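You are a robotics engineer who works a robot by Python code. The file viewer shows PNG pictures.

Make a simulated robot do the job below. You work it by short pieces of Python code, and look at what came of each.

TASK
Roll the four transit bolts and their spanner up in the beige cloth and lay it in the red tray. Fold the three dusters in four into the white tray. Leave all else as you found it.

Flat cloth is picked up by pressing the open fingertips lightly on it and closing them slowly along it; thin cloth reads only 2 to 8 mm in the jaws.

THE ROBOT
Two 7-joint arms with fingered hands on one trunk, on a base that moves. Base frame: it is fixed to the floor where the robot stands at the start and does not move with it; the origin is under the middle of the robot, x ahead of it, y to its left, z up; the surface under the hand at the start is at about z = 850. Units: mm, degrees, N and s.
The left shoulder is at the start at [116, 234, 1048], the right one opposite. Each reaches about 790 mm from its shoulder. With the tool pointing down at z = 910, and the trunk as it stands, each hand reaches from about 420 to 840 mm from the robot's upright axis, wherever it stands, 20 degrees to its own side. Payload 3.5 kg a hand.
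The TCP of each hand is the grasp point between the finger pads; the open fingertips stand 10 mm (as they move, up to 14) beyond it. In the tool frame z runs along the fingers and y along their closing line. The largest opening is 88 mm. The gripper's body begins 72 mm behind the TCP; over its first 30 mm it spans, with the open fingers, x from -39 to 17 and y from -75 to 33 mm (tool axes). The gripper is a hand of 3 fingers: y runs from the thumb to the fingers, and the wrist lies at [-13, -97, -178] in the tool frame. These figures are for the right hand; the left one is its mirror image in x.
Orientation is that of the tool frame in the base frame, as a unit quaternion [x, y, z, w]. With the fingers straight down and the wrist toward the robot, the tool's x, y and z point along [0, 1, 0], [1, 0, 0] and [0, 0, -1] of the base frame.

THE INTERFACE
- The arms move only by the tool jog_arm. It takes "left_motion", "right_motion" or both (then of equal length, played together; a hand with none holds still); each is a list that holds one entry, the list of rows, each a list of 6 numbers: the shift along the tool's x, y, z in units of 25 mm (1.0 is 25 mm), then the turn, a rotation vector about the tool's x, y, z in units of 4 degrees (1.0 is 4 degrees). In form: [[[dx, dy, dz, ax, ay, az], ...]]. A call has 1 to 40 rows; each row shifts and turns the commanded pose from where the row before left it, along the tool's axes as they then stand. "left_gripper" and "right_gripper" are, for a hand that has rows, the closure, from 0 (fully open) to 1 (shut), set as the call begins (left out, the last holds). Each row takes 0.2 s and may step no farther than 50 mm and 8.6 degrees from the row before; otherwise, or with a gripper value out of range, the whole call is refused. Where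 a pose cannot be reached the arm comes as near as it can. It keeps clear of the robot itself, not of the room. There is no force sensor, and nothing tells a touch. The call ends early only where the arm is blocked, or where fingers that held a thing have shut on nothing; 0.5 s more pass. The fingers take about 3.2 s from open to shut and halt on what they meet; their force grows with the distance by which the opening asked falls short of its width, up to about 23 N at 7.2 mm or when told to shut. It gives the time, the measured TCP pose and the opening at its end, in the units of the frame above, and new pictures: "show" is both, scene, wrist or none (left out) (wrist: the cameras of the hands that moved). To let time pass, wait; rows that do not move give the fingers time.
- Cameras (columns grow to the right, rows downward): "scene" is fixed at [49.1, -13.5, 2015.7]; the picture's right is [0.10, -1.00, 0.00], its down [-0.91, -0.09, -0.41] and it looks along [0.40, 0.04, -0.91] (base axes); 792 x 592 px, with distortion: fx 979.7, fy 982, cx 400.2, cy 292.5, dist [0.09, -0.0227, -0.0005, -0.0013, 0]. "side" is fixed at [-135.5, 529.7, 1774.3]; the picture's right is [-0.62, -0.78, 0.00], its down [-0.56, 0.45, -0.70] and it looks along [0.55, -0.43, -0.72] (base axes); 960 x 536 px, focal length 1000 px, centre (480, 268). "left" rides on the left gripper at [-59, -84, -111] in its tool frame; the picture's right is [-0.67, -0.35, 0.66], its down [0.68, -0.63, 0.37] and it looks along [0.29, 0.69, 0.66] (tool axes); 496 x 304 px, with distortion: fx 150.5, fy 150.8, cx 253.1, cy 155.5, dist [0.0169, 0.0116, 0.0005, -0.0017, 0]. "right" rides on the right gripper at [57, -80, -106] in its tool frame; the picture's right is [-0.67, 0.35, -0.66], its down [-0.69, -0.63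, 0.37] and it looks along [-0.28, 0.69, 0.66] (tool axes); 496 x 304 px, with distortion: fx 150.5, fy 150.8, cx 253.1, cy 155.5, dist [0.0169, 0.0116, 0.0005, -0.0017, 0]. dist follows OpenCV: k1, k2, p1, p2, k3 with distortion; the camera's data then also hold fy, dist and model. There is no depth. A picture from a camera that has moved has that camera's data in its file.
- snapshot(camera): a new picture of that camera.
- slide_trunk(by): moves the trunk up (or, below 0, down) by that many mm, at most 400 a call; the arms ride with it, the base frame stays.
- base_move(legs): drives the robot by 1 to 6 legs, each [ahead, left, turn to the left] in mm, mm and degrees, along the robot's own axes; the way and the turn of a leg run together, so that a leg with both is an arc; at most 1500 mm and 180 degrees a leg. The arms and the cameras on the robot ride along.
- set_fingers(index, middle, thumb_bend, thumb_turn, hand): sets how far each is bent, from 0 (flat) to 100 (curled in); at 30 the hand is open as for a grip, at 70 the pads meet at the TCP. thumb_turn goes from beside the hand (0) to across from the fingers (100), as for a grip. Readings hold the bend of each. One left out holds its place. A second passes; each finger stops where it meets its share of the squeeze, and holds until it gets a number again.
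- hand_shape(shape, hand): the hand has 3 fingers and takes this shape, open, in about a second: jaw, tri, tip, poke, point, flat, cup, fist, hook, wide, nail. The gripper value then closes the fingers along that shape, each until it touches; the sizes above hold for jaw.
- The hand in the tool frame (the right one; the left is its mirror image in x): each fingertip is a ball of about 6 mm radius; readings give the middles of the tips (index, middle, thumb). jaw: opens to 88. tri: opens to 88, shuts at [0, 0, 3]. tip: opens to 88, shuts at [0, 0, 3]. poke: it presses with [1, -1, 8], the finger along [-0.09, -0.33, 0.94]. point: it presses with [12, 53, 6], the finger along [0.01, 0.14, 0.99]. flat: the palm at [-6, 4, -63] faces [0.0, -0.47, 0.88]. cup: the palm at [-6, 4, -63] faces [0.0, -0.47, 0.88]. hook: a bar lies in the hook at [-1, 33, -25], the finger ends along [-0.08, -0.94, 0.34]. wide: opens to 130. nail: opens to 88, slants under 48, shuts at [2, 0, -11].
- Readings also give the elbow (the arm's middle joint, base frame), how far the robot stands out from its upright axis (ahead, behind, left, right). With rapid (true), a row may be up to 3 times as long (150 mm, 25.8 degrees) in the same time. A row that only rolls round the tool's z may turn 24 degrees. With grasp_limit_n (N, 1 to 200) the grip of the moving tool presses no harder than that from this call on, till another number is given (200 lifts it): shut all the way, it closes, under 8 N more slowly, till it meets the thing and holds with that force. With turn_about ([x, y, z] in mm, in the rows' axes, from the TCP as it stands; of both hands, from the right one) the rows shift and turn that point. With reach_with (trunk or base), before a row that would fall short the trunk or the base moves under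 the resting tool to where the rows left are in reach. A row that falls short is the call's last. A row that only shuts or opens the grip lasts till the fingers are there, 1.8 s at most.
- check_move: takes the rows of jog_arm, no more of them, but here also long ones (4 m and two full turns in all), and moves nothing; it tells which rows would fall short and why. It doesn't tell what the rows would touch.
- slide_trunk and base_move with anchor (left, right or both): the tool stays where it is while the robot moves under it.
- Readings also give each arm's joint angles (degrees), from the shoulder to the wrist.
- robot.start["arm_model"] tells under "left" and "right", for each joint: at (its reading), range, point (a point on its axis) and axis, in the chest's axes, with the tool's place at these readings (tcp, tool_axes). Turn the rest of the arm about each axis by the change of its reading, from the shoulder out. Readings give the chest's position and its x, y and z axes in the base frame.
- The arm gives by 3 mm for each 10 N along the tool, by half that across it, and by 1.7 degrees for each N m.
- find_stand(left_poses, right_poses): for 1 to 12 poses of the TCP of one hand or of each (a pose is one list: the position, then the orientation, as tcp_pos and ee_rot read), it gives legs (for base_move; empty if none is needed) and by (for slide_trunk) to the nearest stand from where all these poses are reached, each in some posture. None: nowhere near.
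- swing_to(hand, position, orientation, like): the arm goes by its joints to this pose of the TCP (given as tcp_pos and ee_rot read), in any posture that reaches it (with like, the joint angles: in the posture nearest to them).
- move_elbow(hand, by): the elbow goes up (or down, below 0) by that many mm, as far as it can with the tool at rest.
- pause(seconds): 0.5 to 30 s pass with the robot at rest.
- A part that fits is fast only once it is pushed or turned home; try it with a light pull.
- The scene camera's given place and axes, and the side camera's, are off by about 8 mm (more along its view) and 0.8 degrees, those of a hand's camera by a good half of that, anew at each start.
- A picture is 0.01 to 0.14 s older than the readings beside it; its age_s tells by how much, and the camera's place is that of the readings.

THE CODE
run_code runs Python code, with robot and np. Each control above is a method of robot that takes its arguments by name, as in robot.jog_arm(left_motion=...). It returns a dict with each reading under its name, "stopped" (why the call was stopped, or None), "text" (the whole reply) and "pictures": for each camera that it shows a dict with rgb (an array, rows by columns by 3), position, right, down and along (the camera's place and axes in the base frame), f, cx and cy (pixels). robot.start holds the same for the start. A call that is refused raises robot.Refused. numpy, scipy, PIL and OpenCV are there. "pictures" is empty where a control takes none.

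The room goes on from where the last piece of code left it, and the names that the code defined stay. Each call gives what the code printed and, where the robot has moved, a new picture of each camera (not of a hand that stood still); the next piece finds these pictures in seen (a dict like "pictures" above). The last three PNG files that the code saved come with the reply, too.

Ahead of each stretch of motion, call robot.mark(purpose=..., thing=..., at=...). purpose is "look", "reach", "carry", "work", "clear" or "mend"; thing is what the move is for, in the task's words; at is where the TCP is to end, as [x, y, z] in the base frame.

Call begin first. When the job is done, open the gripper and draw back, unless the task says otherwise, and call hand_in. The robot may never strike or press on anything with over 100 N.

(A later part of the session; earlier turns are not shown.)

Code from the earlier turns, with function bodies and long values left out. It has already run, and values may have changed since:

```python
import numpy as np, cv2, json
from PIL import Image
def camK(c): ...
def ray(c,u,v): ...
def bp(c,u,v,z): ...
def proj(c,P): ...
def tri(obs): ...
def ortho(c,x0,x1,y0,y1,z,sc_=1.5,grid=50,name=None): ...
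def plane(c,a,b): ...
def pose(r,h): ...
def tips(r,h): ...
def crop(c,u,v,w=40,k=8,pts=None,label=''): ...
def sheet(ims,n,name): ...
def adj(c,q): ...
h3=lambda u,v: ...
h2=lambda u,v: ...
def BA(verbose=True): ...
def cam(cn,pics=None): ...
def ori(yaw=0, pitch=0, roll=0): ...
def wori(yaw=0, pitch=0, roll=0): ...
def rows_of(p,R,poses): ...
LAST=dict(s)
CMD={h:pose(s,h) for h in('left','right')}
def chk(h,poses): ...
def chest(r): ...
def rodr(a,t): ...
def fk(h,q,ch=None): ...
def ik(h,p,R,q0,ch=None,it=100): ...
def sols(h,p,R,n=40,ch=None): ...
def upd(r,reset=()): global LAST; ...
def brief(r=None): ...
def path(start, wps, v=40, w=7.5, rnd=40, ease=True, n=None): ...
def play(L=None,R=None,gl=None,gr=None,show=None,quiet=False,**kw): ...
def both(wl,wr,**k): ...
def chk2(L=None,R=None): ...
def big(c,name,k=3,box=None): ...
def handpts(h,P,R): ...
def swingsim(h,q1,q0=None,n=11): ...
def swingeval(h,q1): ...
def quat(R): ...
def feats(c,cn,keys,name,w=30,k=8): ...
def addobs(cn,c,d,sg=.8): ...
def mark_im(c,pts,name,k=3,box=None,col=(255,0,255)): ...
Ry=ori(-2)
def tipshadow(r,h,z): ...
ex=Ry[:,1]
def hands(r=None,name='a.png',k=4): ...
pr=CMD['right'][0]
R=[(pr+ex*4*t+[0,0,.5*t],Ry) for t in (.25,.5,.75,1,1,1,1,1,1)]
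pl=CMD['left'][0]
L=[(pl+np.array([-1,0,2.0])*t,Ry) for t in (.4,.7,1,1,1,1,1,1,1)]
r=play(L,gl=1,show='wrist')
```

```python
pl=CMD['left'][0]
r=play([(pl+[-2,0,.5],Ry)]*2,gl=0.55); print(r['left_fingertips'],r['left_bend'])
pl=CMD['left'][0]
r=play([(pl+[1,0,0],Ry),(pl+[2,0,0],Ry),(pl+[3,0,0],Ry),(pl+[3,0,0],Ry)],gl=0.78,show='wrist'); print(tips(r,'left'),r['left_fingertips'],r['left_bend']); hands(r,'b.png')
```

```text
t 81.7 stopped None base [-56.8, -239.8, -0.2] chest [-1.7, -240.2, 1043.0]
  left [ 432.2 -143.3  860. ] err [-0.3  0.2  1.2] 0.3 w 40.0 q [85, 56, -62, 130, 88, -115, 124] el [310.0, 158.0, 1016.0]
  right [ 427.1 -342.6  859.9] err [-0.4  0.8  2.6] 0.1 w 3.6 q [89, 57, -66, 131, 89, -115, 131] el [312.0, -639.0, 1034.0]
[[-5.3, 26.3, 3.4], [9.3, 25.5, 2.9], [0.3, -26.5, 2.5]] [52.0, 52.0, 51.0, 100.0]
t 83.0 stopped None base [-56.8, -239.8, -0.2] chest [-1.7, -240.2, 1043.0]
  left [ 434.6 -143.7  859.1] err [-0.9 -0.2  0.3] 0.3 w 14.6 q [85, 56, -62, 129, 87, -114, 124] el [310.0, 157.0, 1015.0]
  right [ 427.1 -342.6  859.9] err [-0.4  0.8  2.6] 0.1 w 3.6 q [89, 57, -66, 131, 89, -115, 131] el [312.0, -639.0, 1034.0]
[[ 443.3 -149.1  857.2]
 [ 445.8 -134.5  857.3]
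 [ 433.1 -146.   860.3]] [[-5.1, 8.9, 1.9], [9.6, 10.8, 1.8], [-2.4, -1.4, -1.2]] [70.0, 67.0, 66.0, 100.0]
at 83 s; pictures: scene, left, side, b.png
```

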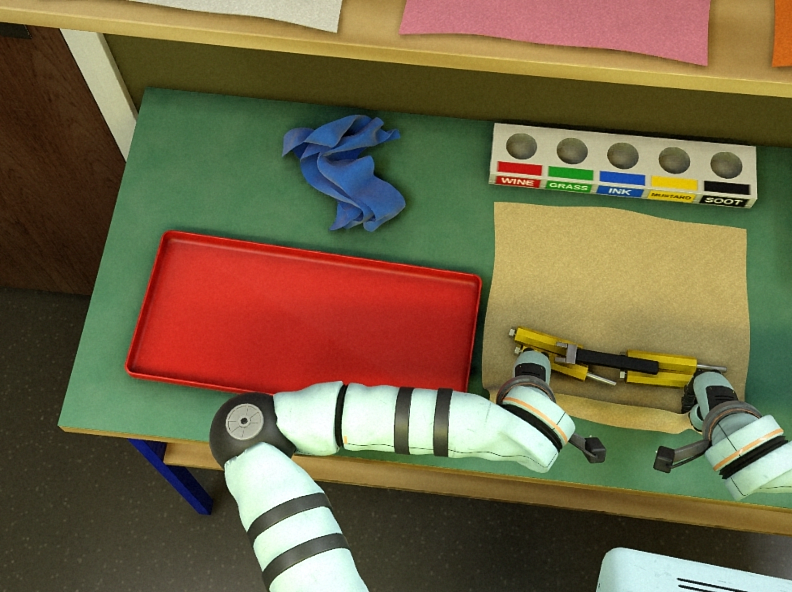

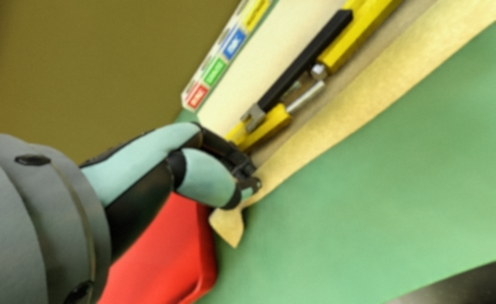

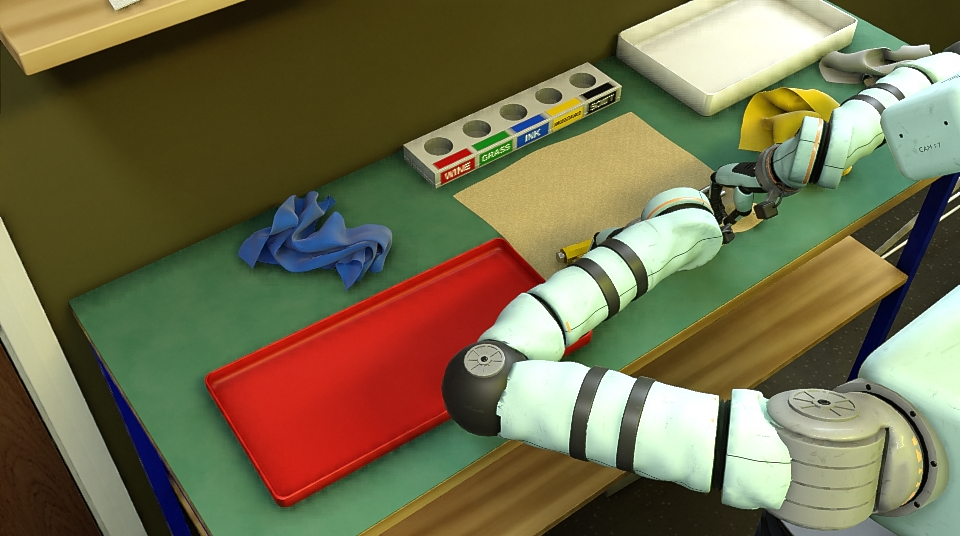

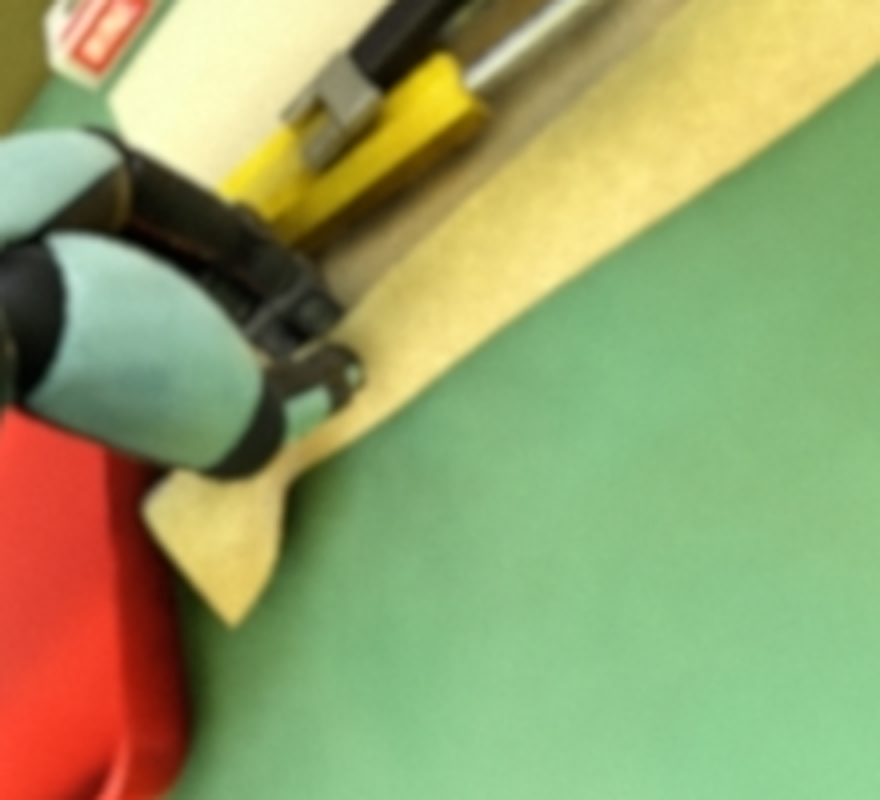

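```python
r=play([CMD['left']],gl=1,show='both'); print(tips(r,'left'),r['left_fingertips'],r['left_bend'])
pr_=robot.snapshot(camera='right')['pictures']['right']; r['pictures']['right']=pr_; hands(r,'b.png')
ortho(cam('scene',r['pictures']),350,560,-440,-50,862,sc_=4,grid=20,name='a.png');
```

```text
t 84.4 stopped None base [-56.8, -239.8, -0.2] chest [-1.6, -240.2, 1043.0]
  left [ 434.8 -143.8  858.9] err [-0.7 -0.3  0.1] 0.3 w 8.6 q [85, 56, -62, 129, 87, -114, 124] el [311.0, 157.0, 1015.0]
  right [ 427.1 -342.6  859.9] err [-0.4  0.8  2.6] 0.1 w 3.6 q [89, 57, -66, 131, 89, -115, 131] el [312.0, -639.0, 1034.0]
[[ 441.5 -145.9  856.9]
 [ 443.  -134.1  857.8]
 [ 431.2 -143.6  858.8]] [[-1.8, 6.8, 2.0], [10.0, 7.8, 1.1], [0.1, -3.6, 0.1]] [71.0, 70.0, 68.0, 100.0]
at 84 s; pictures: scene, left, side, b.png, a.png
```

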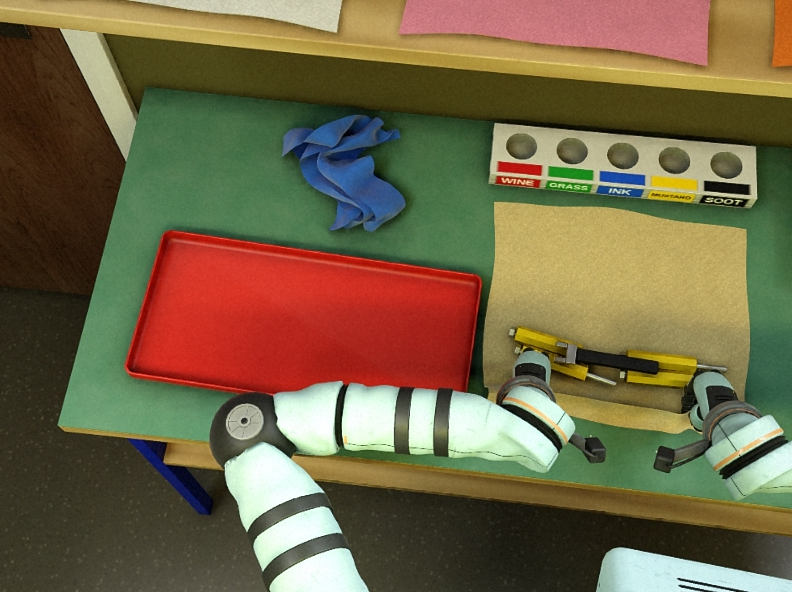

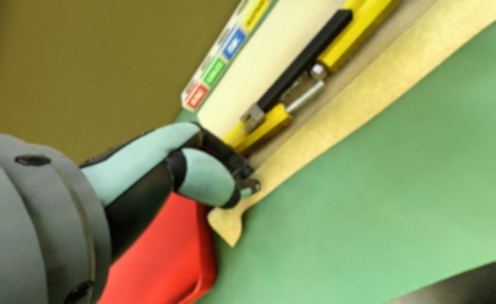

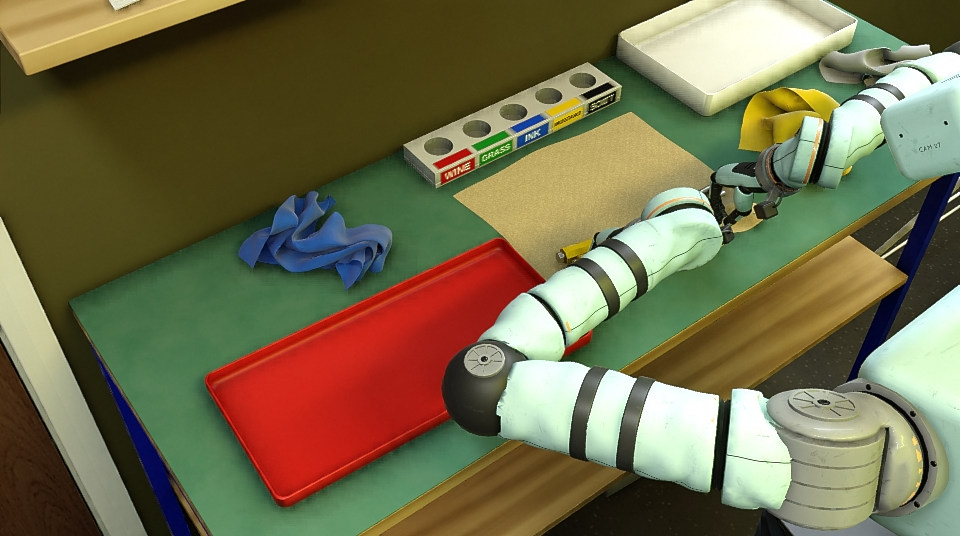

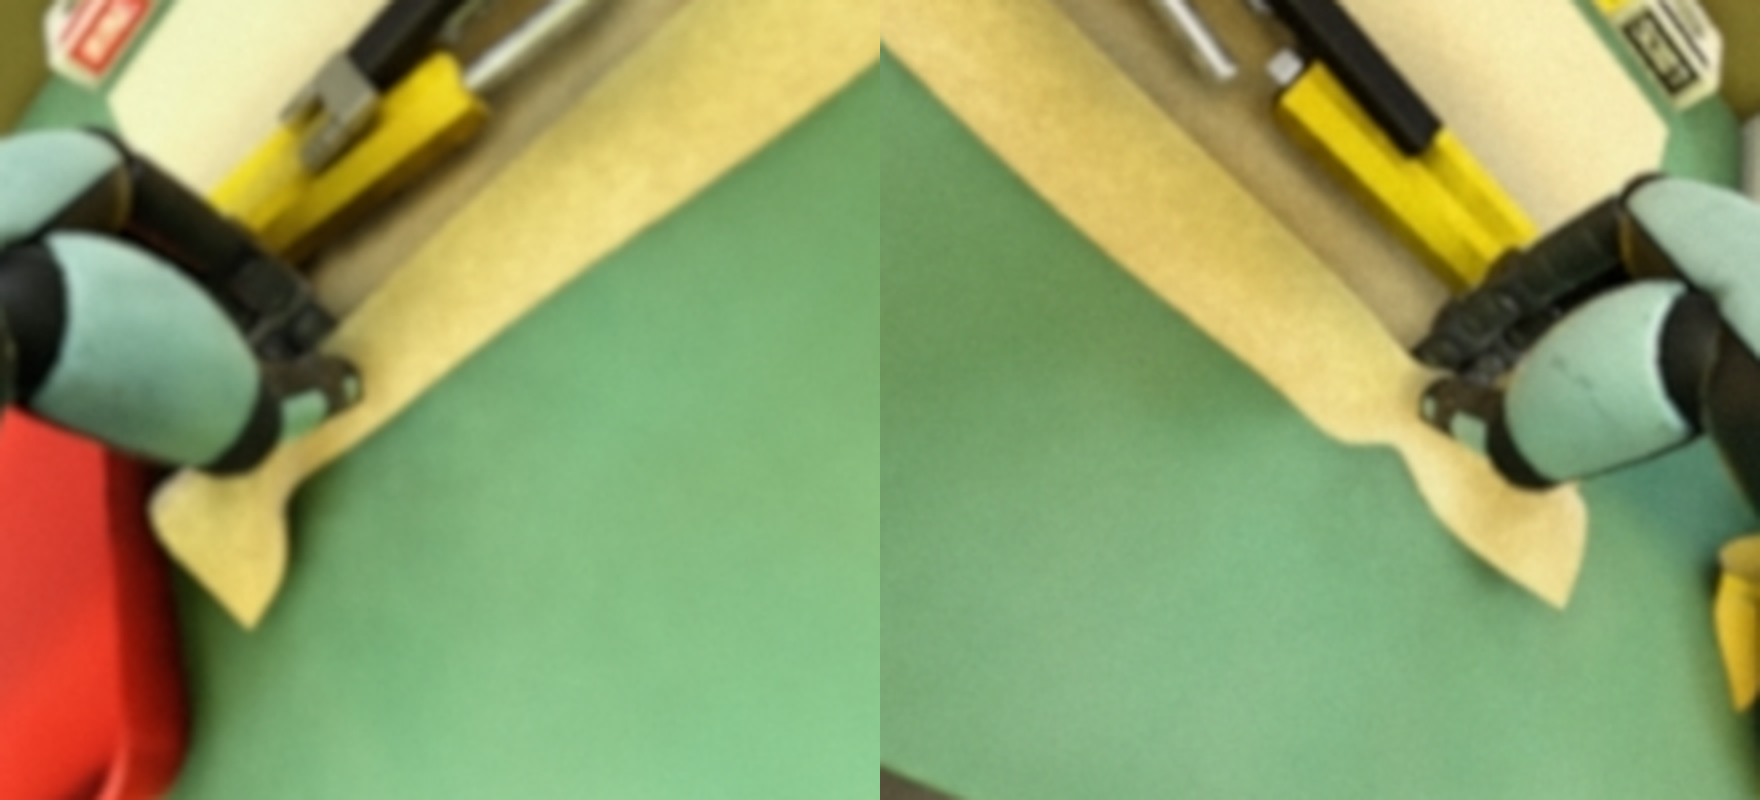

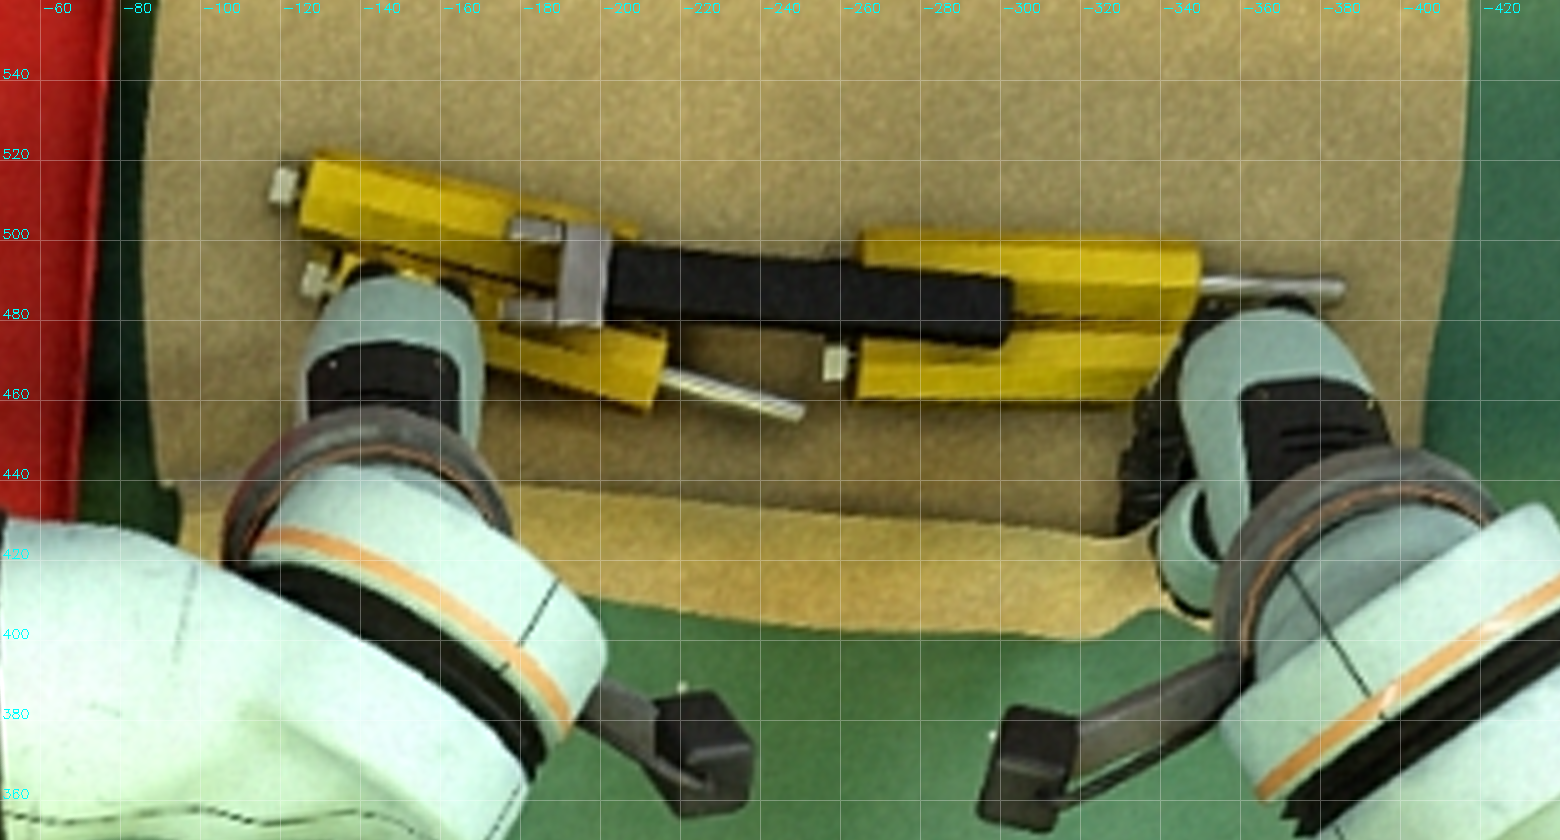

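```python
robot.mark(purpose='work',thing='turn the near edge of the beige cloth over the bolts',at=[510,-143,887])
o=lambda p:ori(-2,p)
wl=[((440,-143,880),o(-3)),((458,-143,894),o(-12)),((486,-144,892),o(-22))]
wr=[((432,-344,880),o(-3)),((451,-345,893),o(-12)),((479,-346,891),o(-22))]
L,R=both(wl,wr,v=9,w=4,rnd=10); print(len(L),chk2(L,R))
r=play(L,R,show='both'); hands(r,'b.png')
big(r['pictures']['scene'],'a.png',4,(460,280,792,480))
```

```text
10 every row is in reach
t 86.8 stopped None base [-56.8, -239.8, -0.2] chest [0.4, -240.4, 1042.9]
  left [ 486.  -144.9  892.1] err [ 0.  -0.9  0.1] 0.3 w 2.1 q [94, 50, -60, 100, 115, -115, 104] el [332.0, 122.0, 1047.0]
  right [ 479.1 -345.3  891.3] err [0.1 0.7 0.3] 0.4 w 1.6 q [96, 54, -62, 103, 116, -113, 108] el [327.0, -614.0, 1058.0]
at 87 s; pictures: scene, right, left, side, b.png, a.png
```

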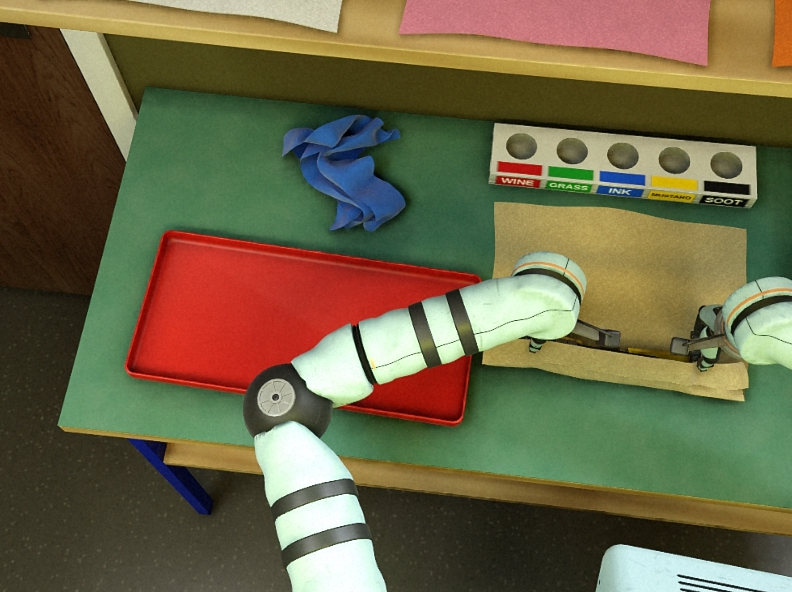

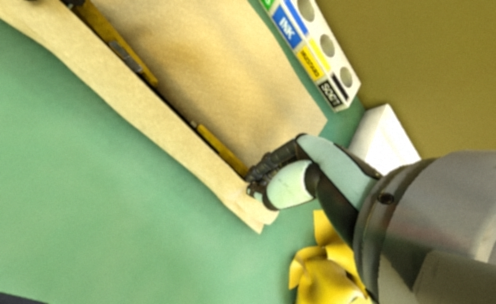

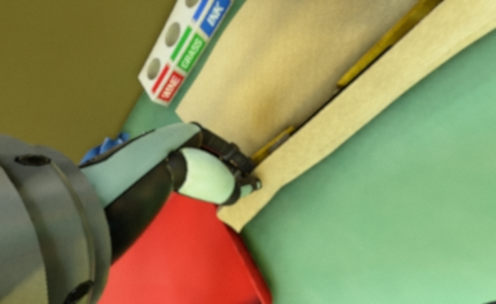

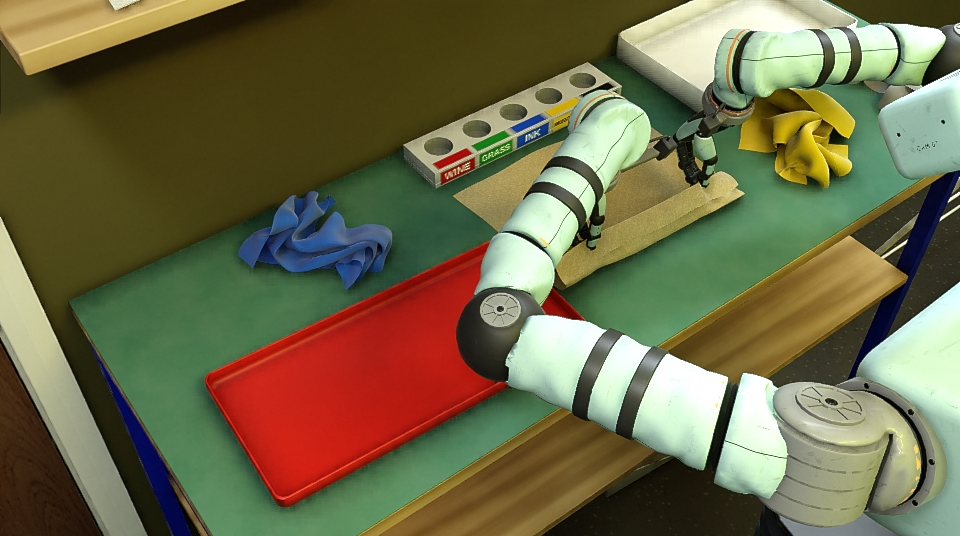

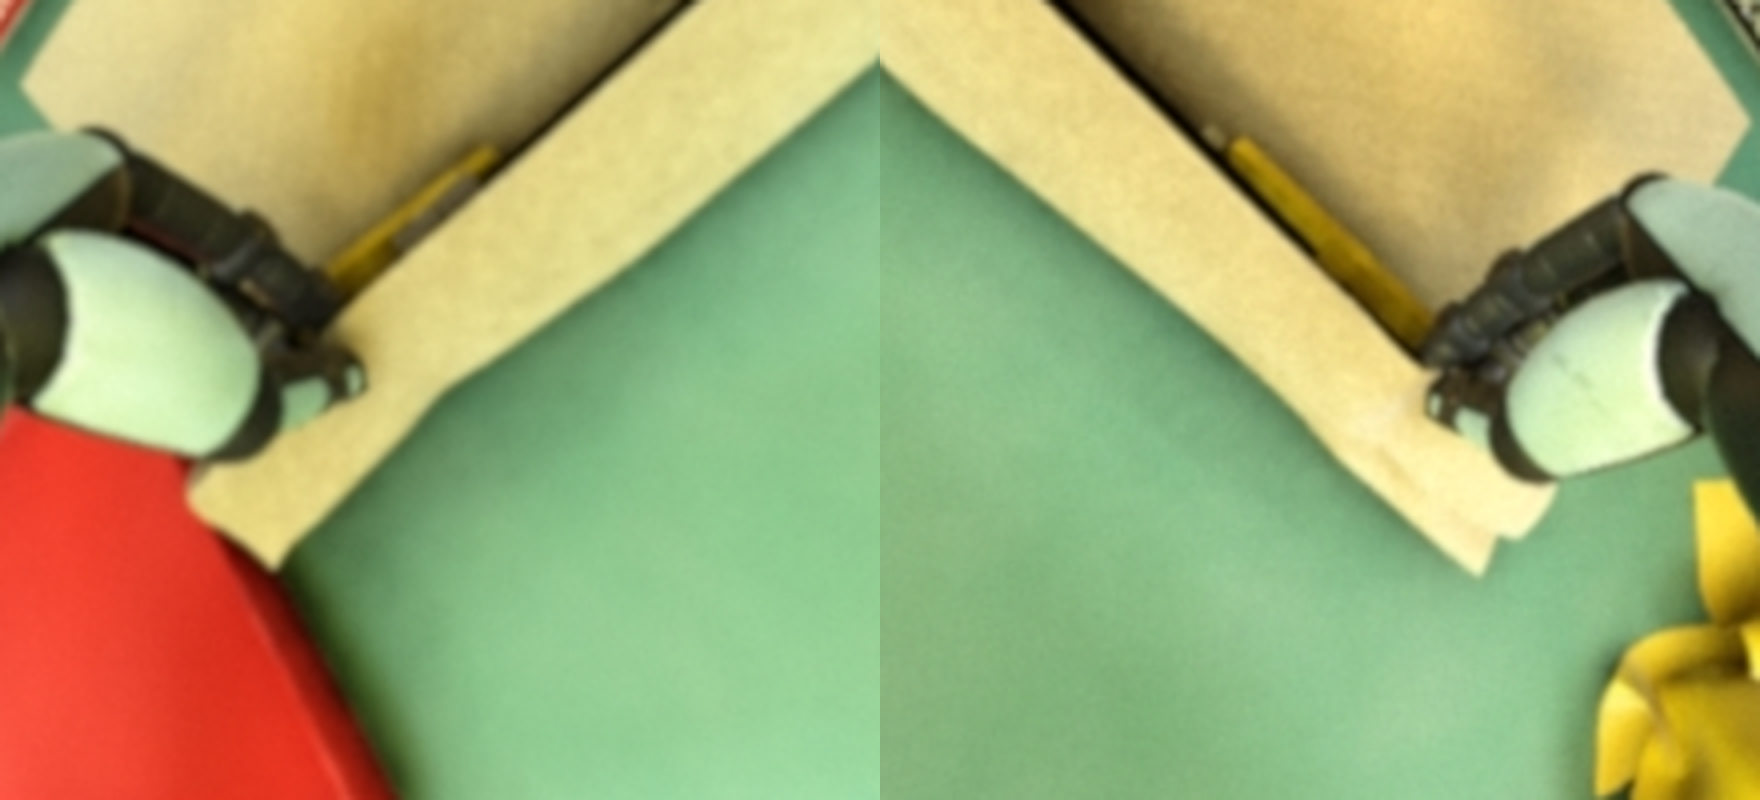

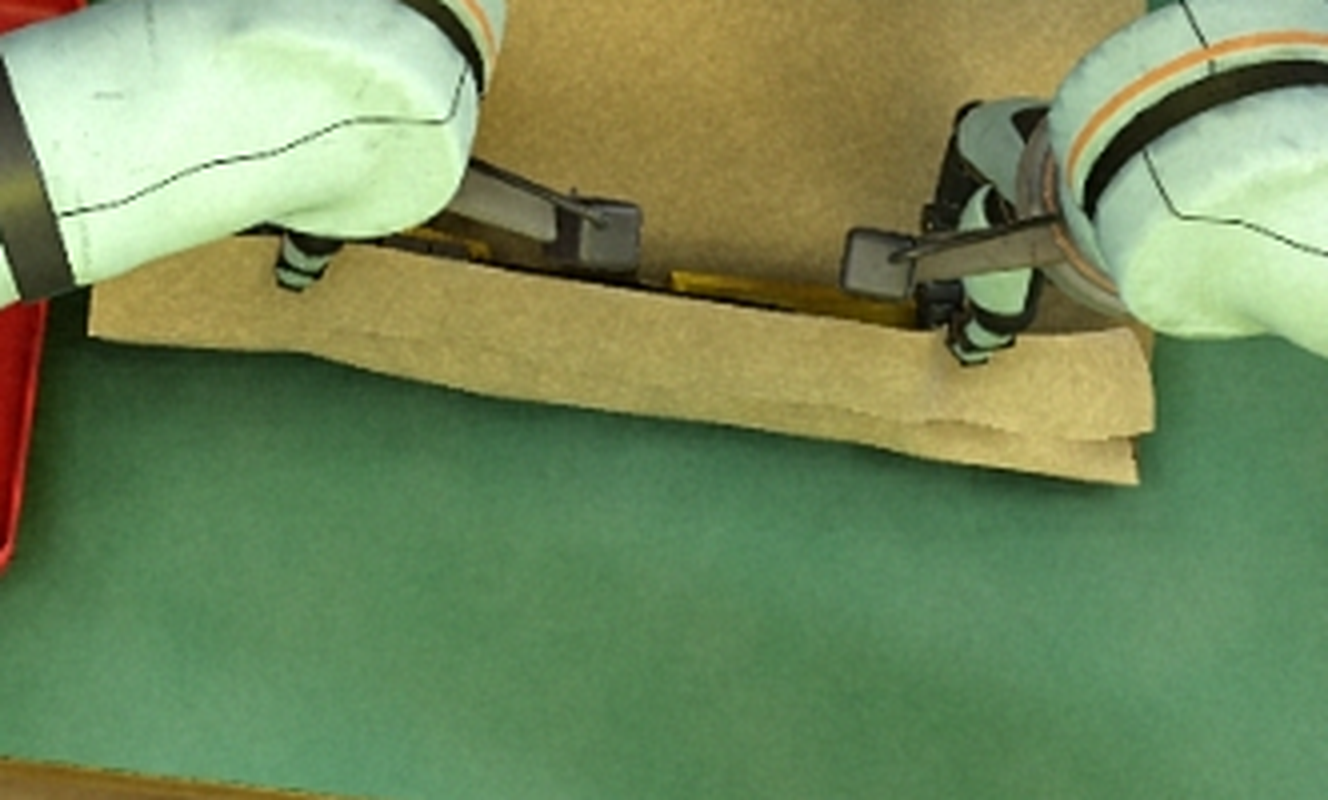

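```python
wl=[((508,-145,889),o(-30)),((526,-146,885),o(-38))]
wr=[((501,-346,888),o(-30)),((519,-347,884),o(-38))]
L,R=both(wl,wr,v=9,w=4,rnd=10); print(len(L),chk2(L,R))
r=play(L,R,show='both'); hands(r,'b.png')
big(r['pictures']['scene'],'a.png',4,(460,250,792,450))
big(r['pictures']['side'],'c.png',5,(520,110,800,310))
```

```text
6 every row is in reach
t 89.0 stopped None base [-56.8, -239.8, -0.2] chest [0.7, -240.5, 1042.9]
  left [ 526.1 -146.2  884.6] err [ 0.1 -0.2 -0.4] 0.3 w 2.3 q [98, 40, -62, 70, 129, -123, 91] el [352.0, 66.0, 1049.0]
  right [ 519.1 -346.   884.1] err [0.1 1.  0.1] 0.1 w 1.6 q [99, 44, -65, 74, 130, -120, 95] el [347.0, -564.0, 1055.0]
Traceback (most recent call last):
  File "code40", line 7, in <module>
    big(r['pictures']['side'],'c.png',5,(520,110,800,310))
        ~~~~~~~~~~~~~^^^^^^^^
KeyError: 'side'
at 89 s; pictures: scene, right, left, side, b.png, a.png
```

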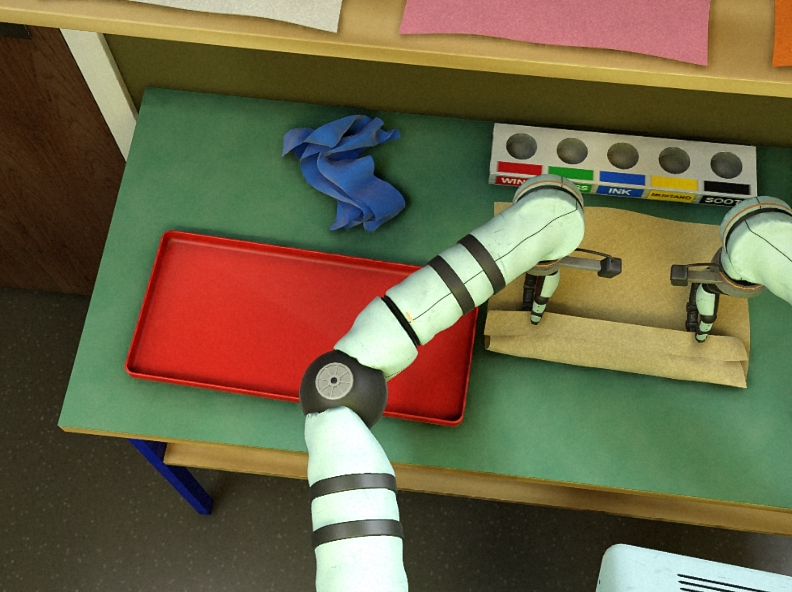

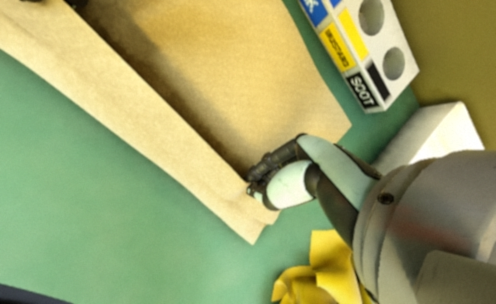

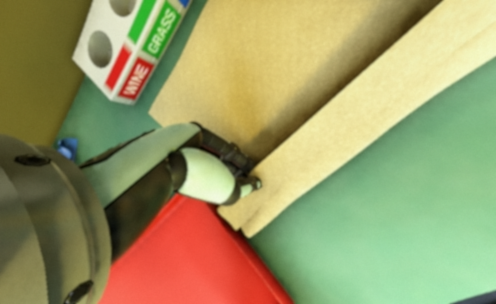

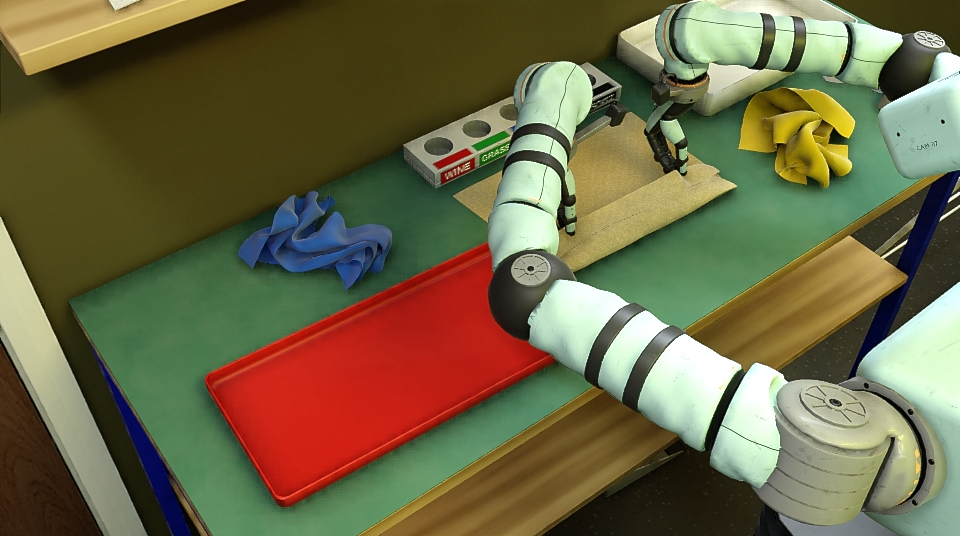

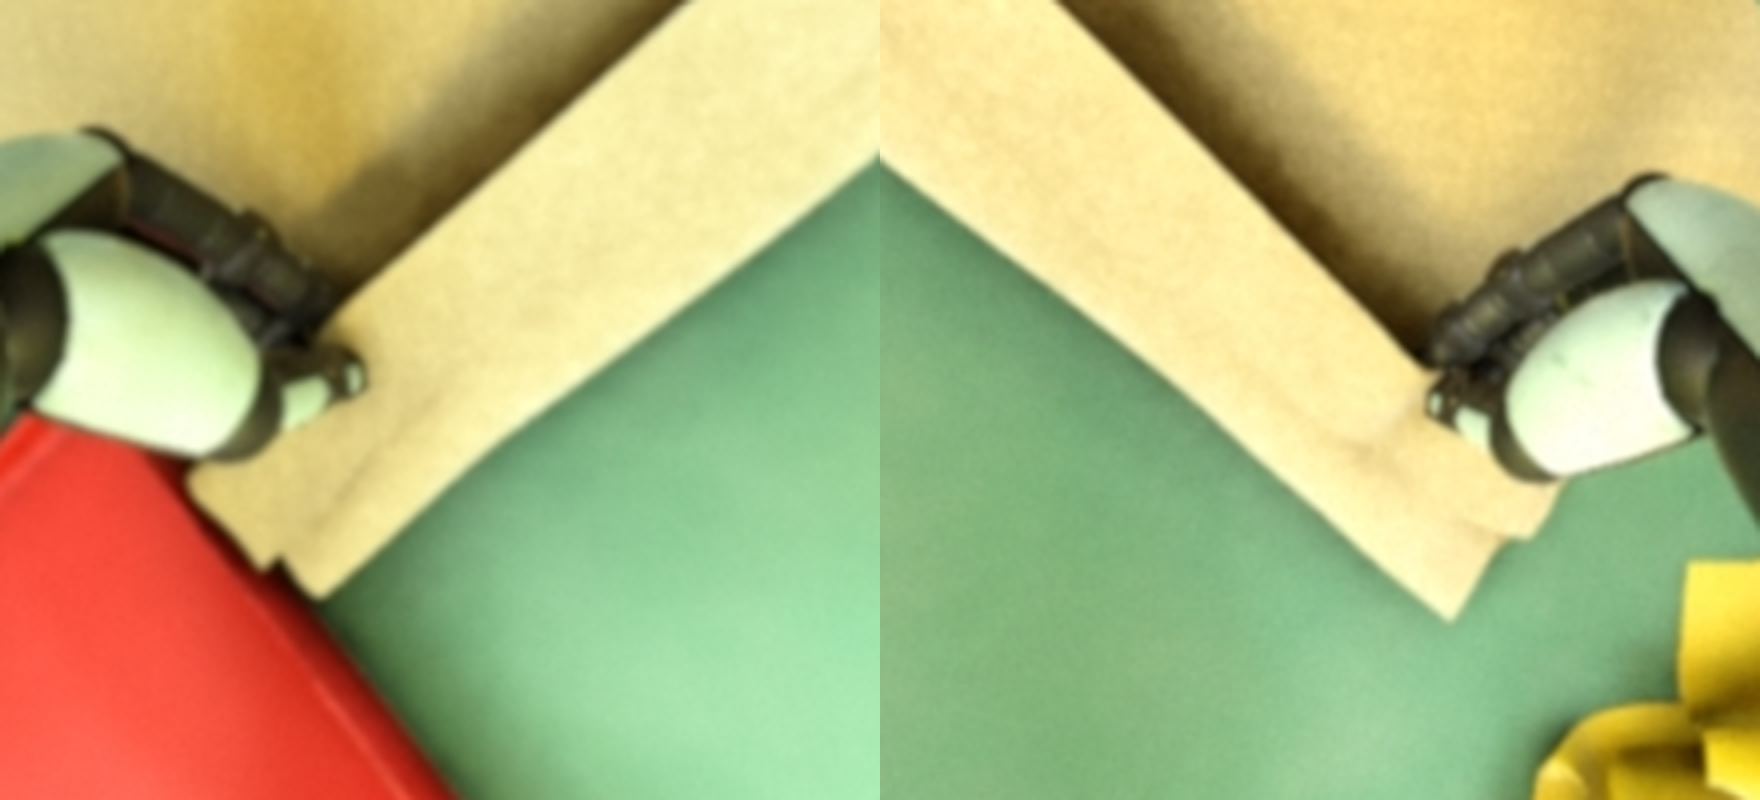

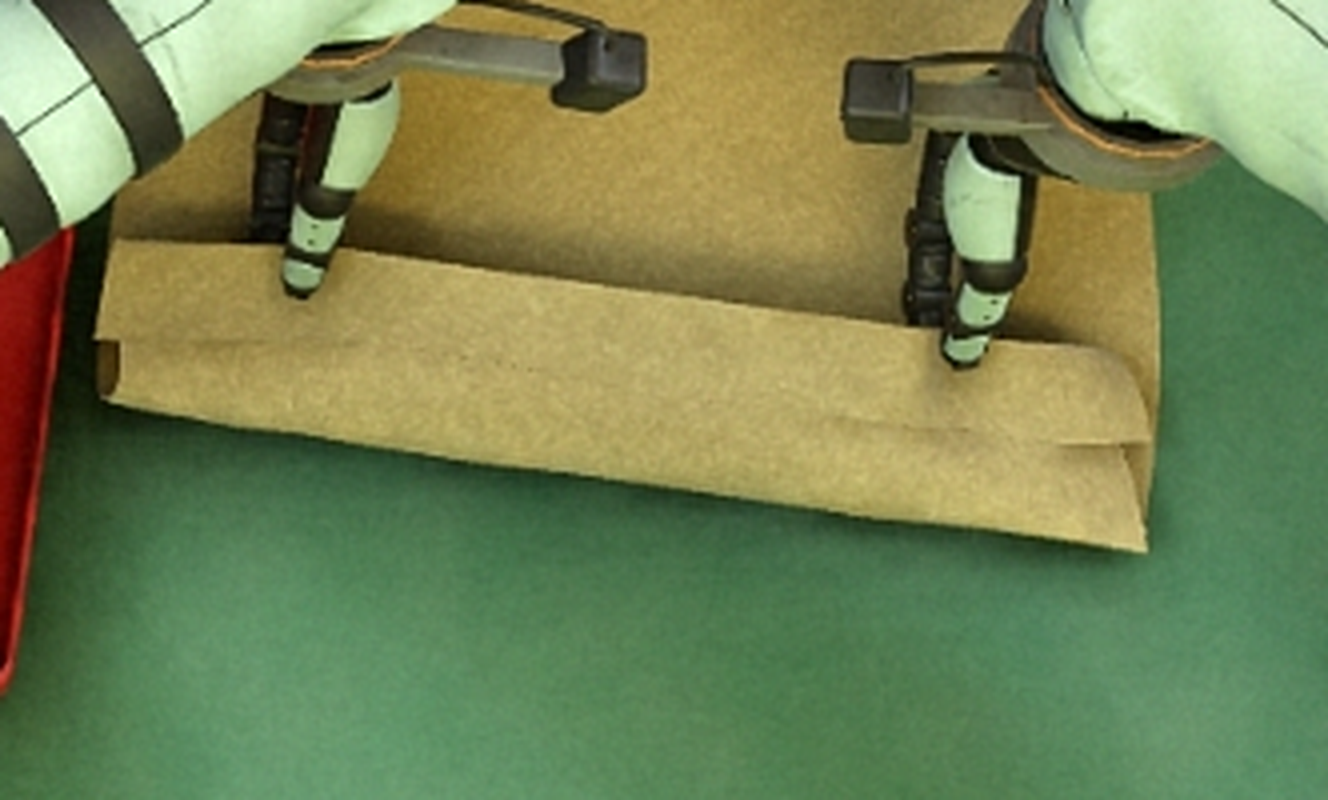

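```python
a=ortho(cam('scene'),430,580,-440,-50,864,sc_=4,grid=20); b=ortho(cam('scene'),430,580,-440,-50,886,sc_=4,grid=20)
Image.fromarray(np.vstack([a,b])).save('a.png')
big(seen['side'],'c.png',5,(520,110,800,310)); print(tips(LAST,'left'),tips(LAST,'right'))
```

```text
[[ 529.8 -152.4  876.2]
 [ 530.2 -137.2  876.4]
 [ 524.6 -146.7  886.5]] [[ 520.3 -340.2  879.5]
 [ 522.9 -355.9  877.2]
 [ 518.9 -349.2  885.6]]
at 89 s; pictures: a.png, c.png
```

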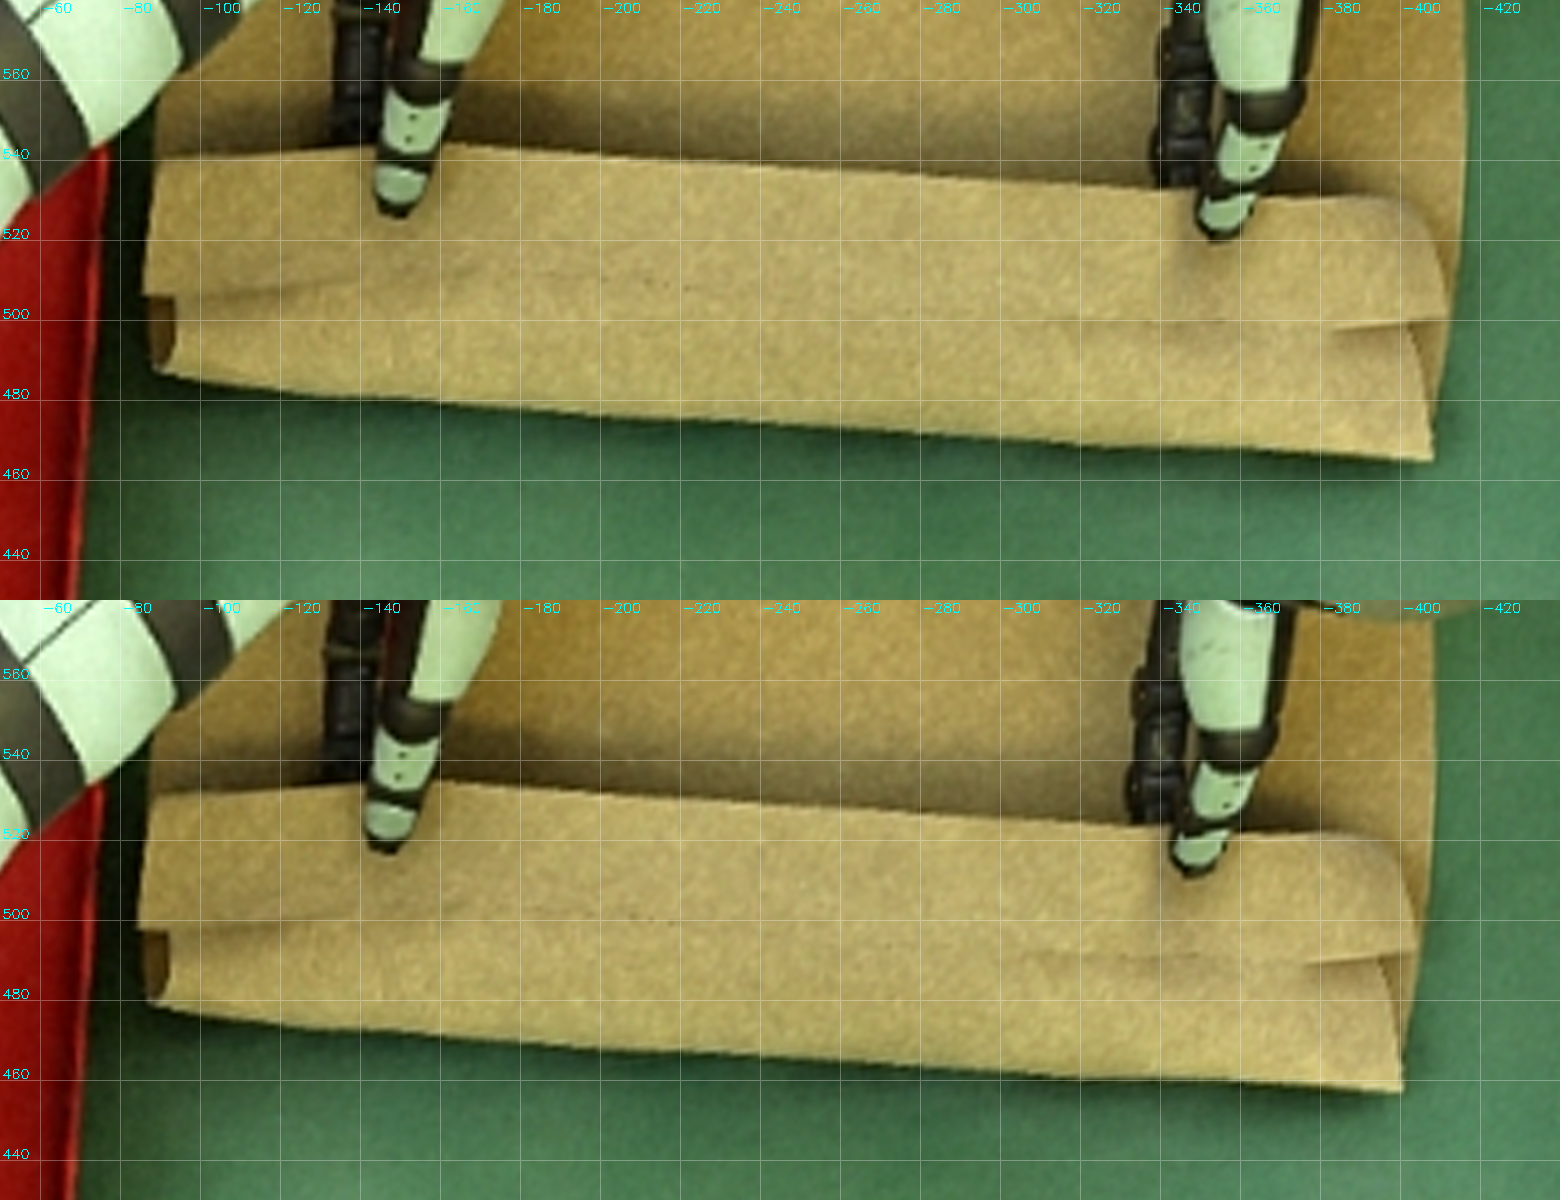

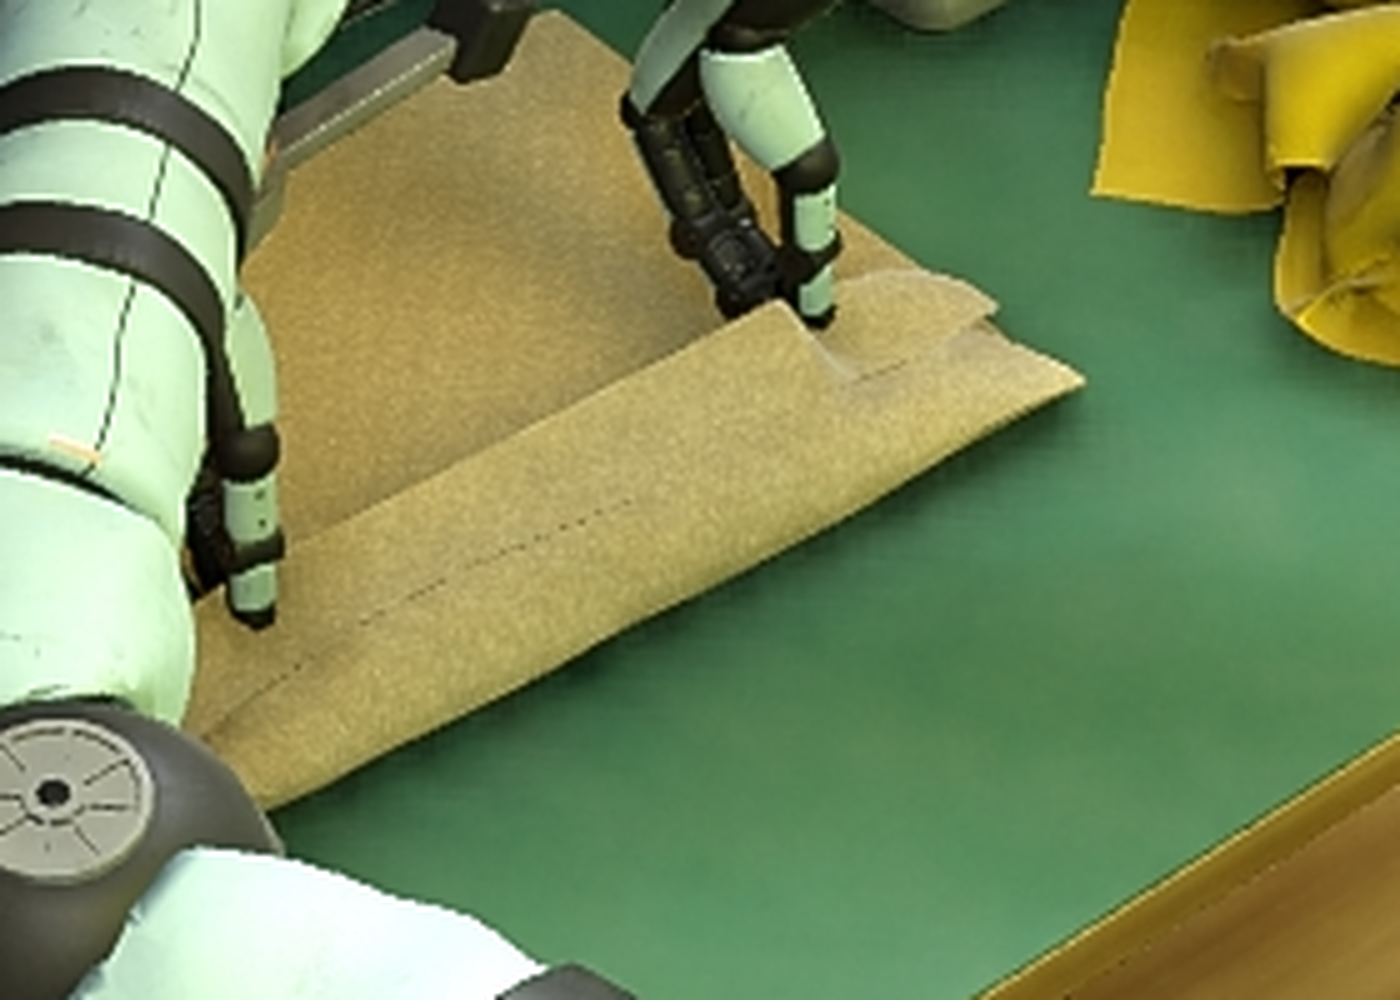

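```python
robot.mark(purpose='clear',thing='near edge of the beige cloth',at=[560,-146,905])
pl,Rl=CMD['left']; pr,Rr=CMD['right']
L=[(pl+np.array([8,0,-1])*t,Rl) for t in (.25,.5,.75,1)]; R=[(pr+np.array([8,0,-1])*t,Rr) for t in (.25,.5,.75,1)]
r=play(L,R,gl=.75,gr=.75,show='wrist'); hands(r,'b.png'); print(tips(r,'left'),tips(r,'right'))
```

```text
t 90.4 stopped None base [-56.8, -239.8, -0.2] chest [0.8, -240.5, 1042.9]
  left [ 533.8 -145.8  883. ] err [-0.2  0.2 -1. ] 0.3 w 22.6 q [99, 39, -62, 67, 128, -123, 89] el [353.0, 60.0, 1048.0]
  right [ 527.1 -346.8  883.1] err [0.1 0.2 0.1] 0.1 w 24.7 q [99, 43, -64, 72, 130, -120, 93] el [349.0, -559.0, 1054.0]
[[ 545.4 -151.4  870.7]
 [ 545.9 -137.2  870.1]
 [ 518.2 -145.2  892.3]] [[ 539.1 -342.   869.9]
 [ 539.  -356.8  869.6]
 [ 511.4 -345.7  891.9]]
at 90 s; pictures: scene, right, left, side, b.png
```

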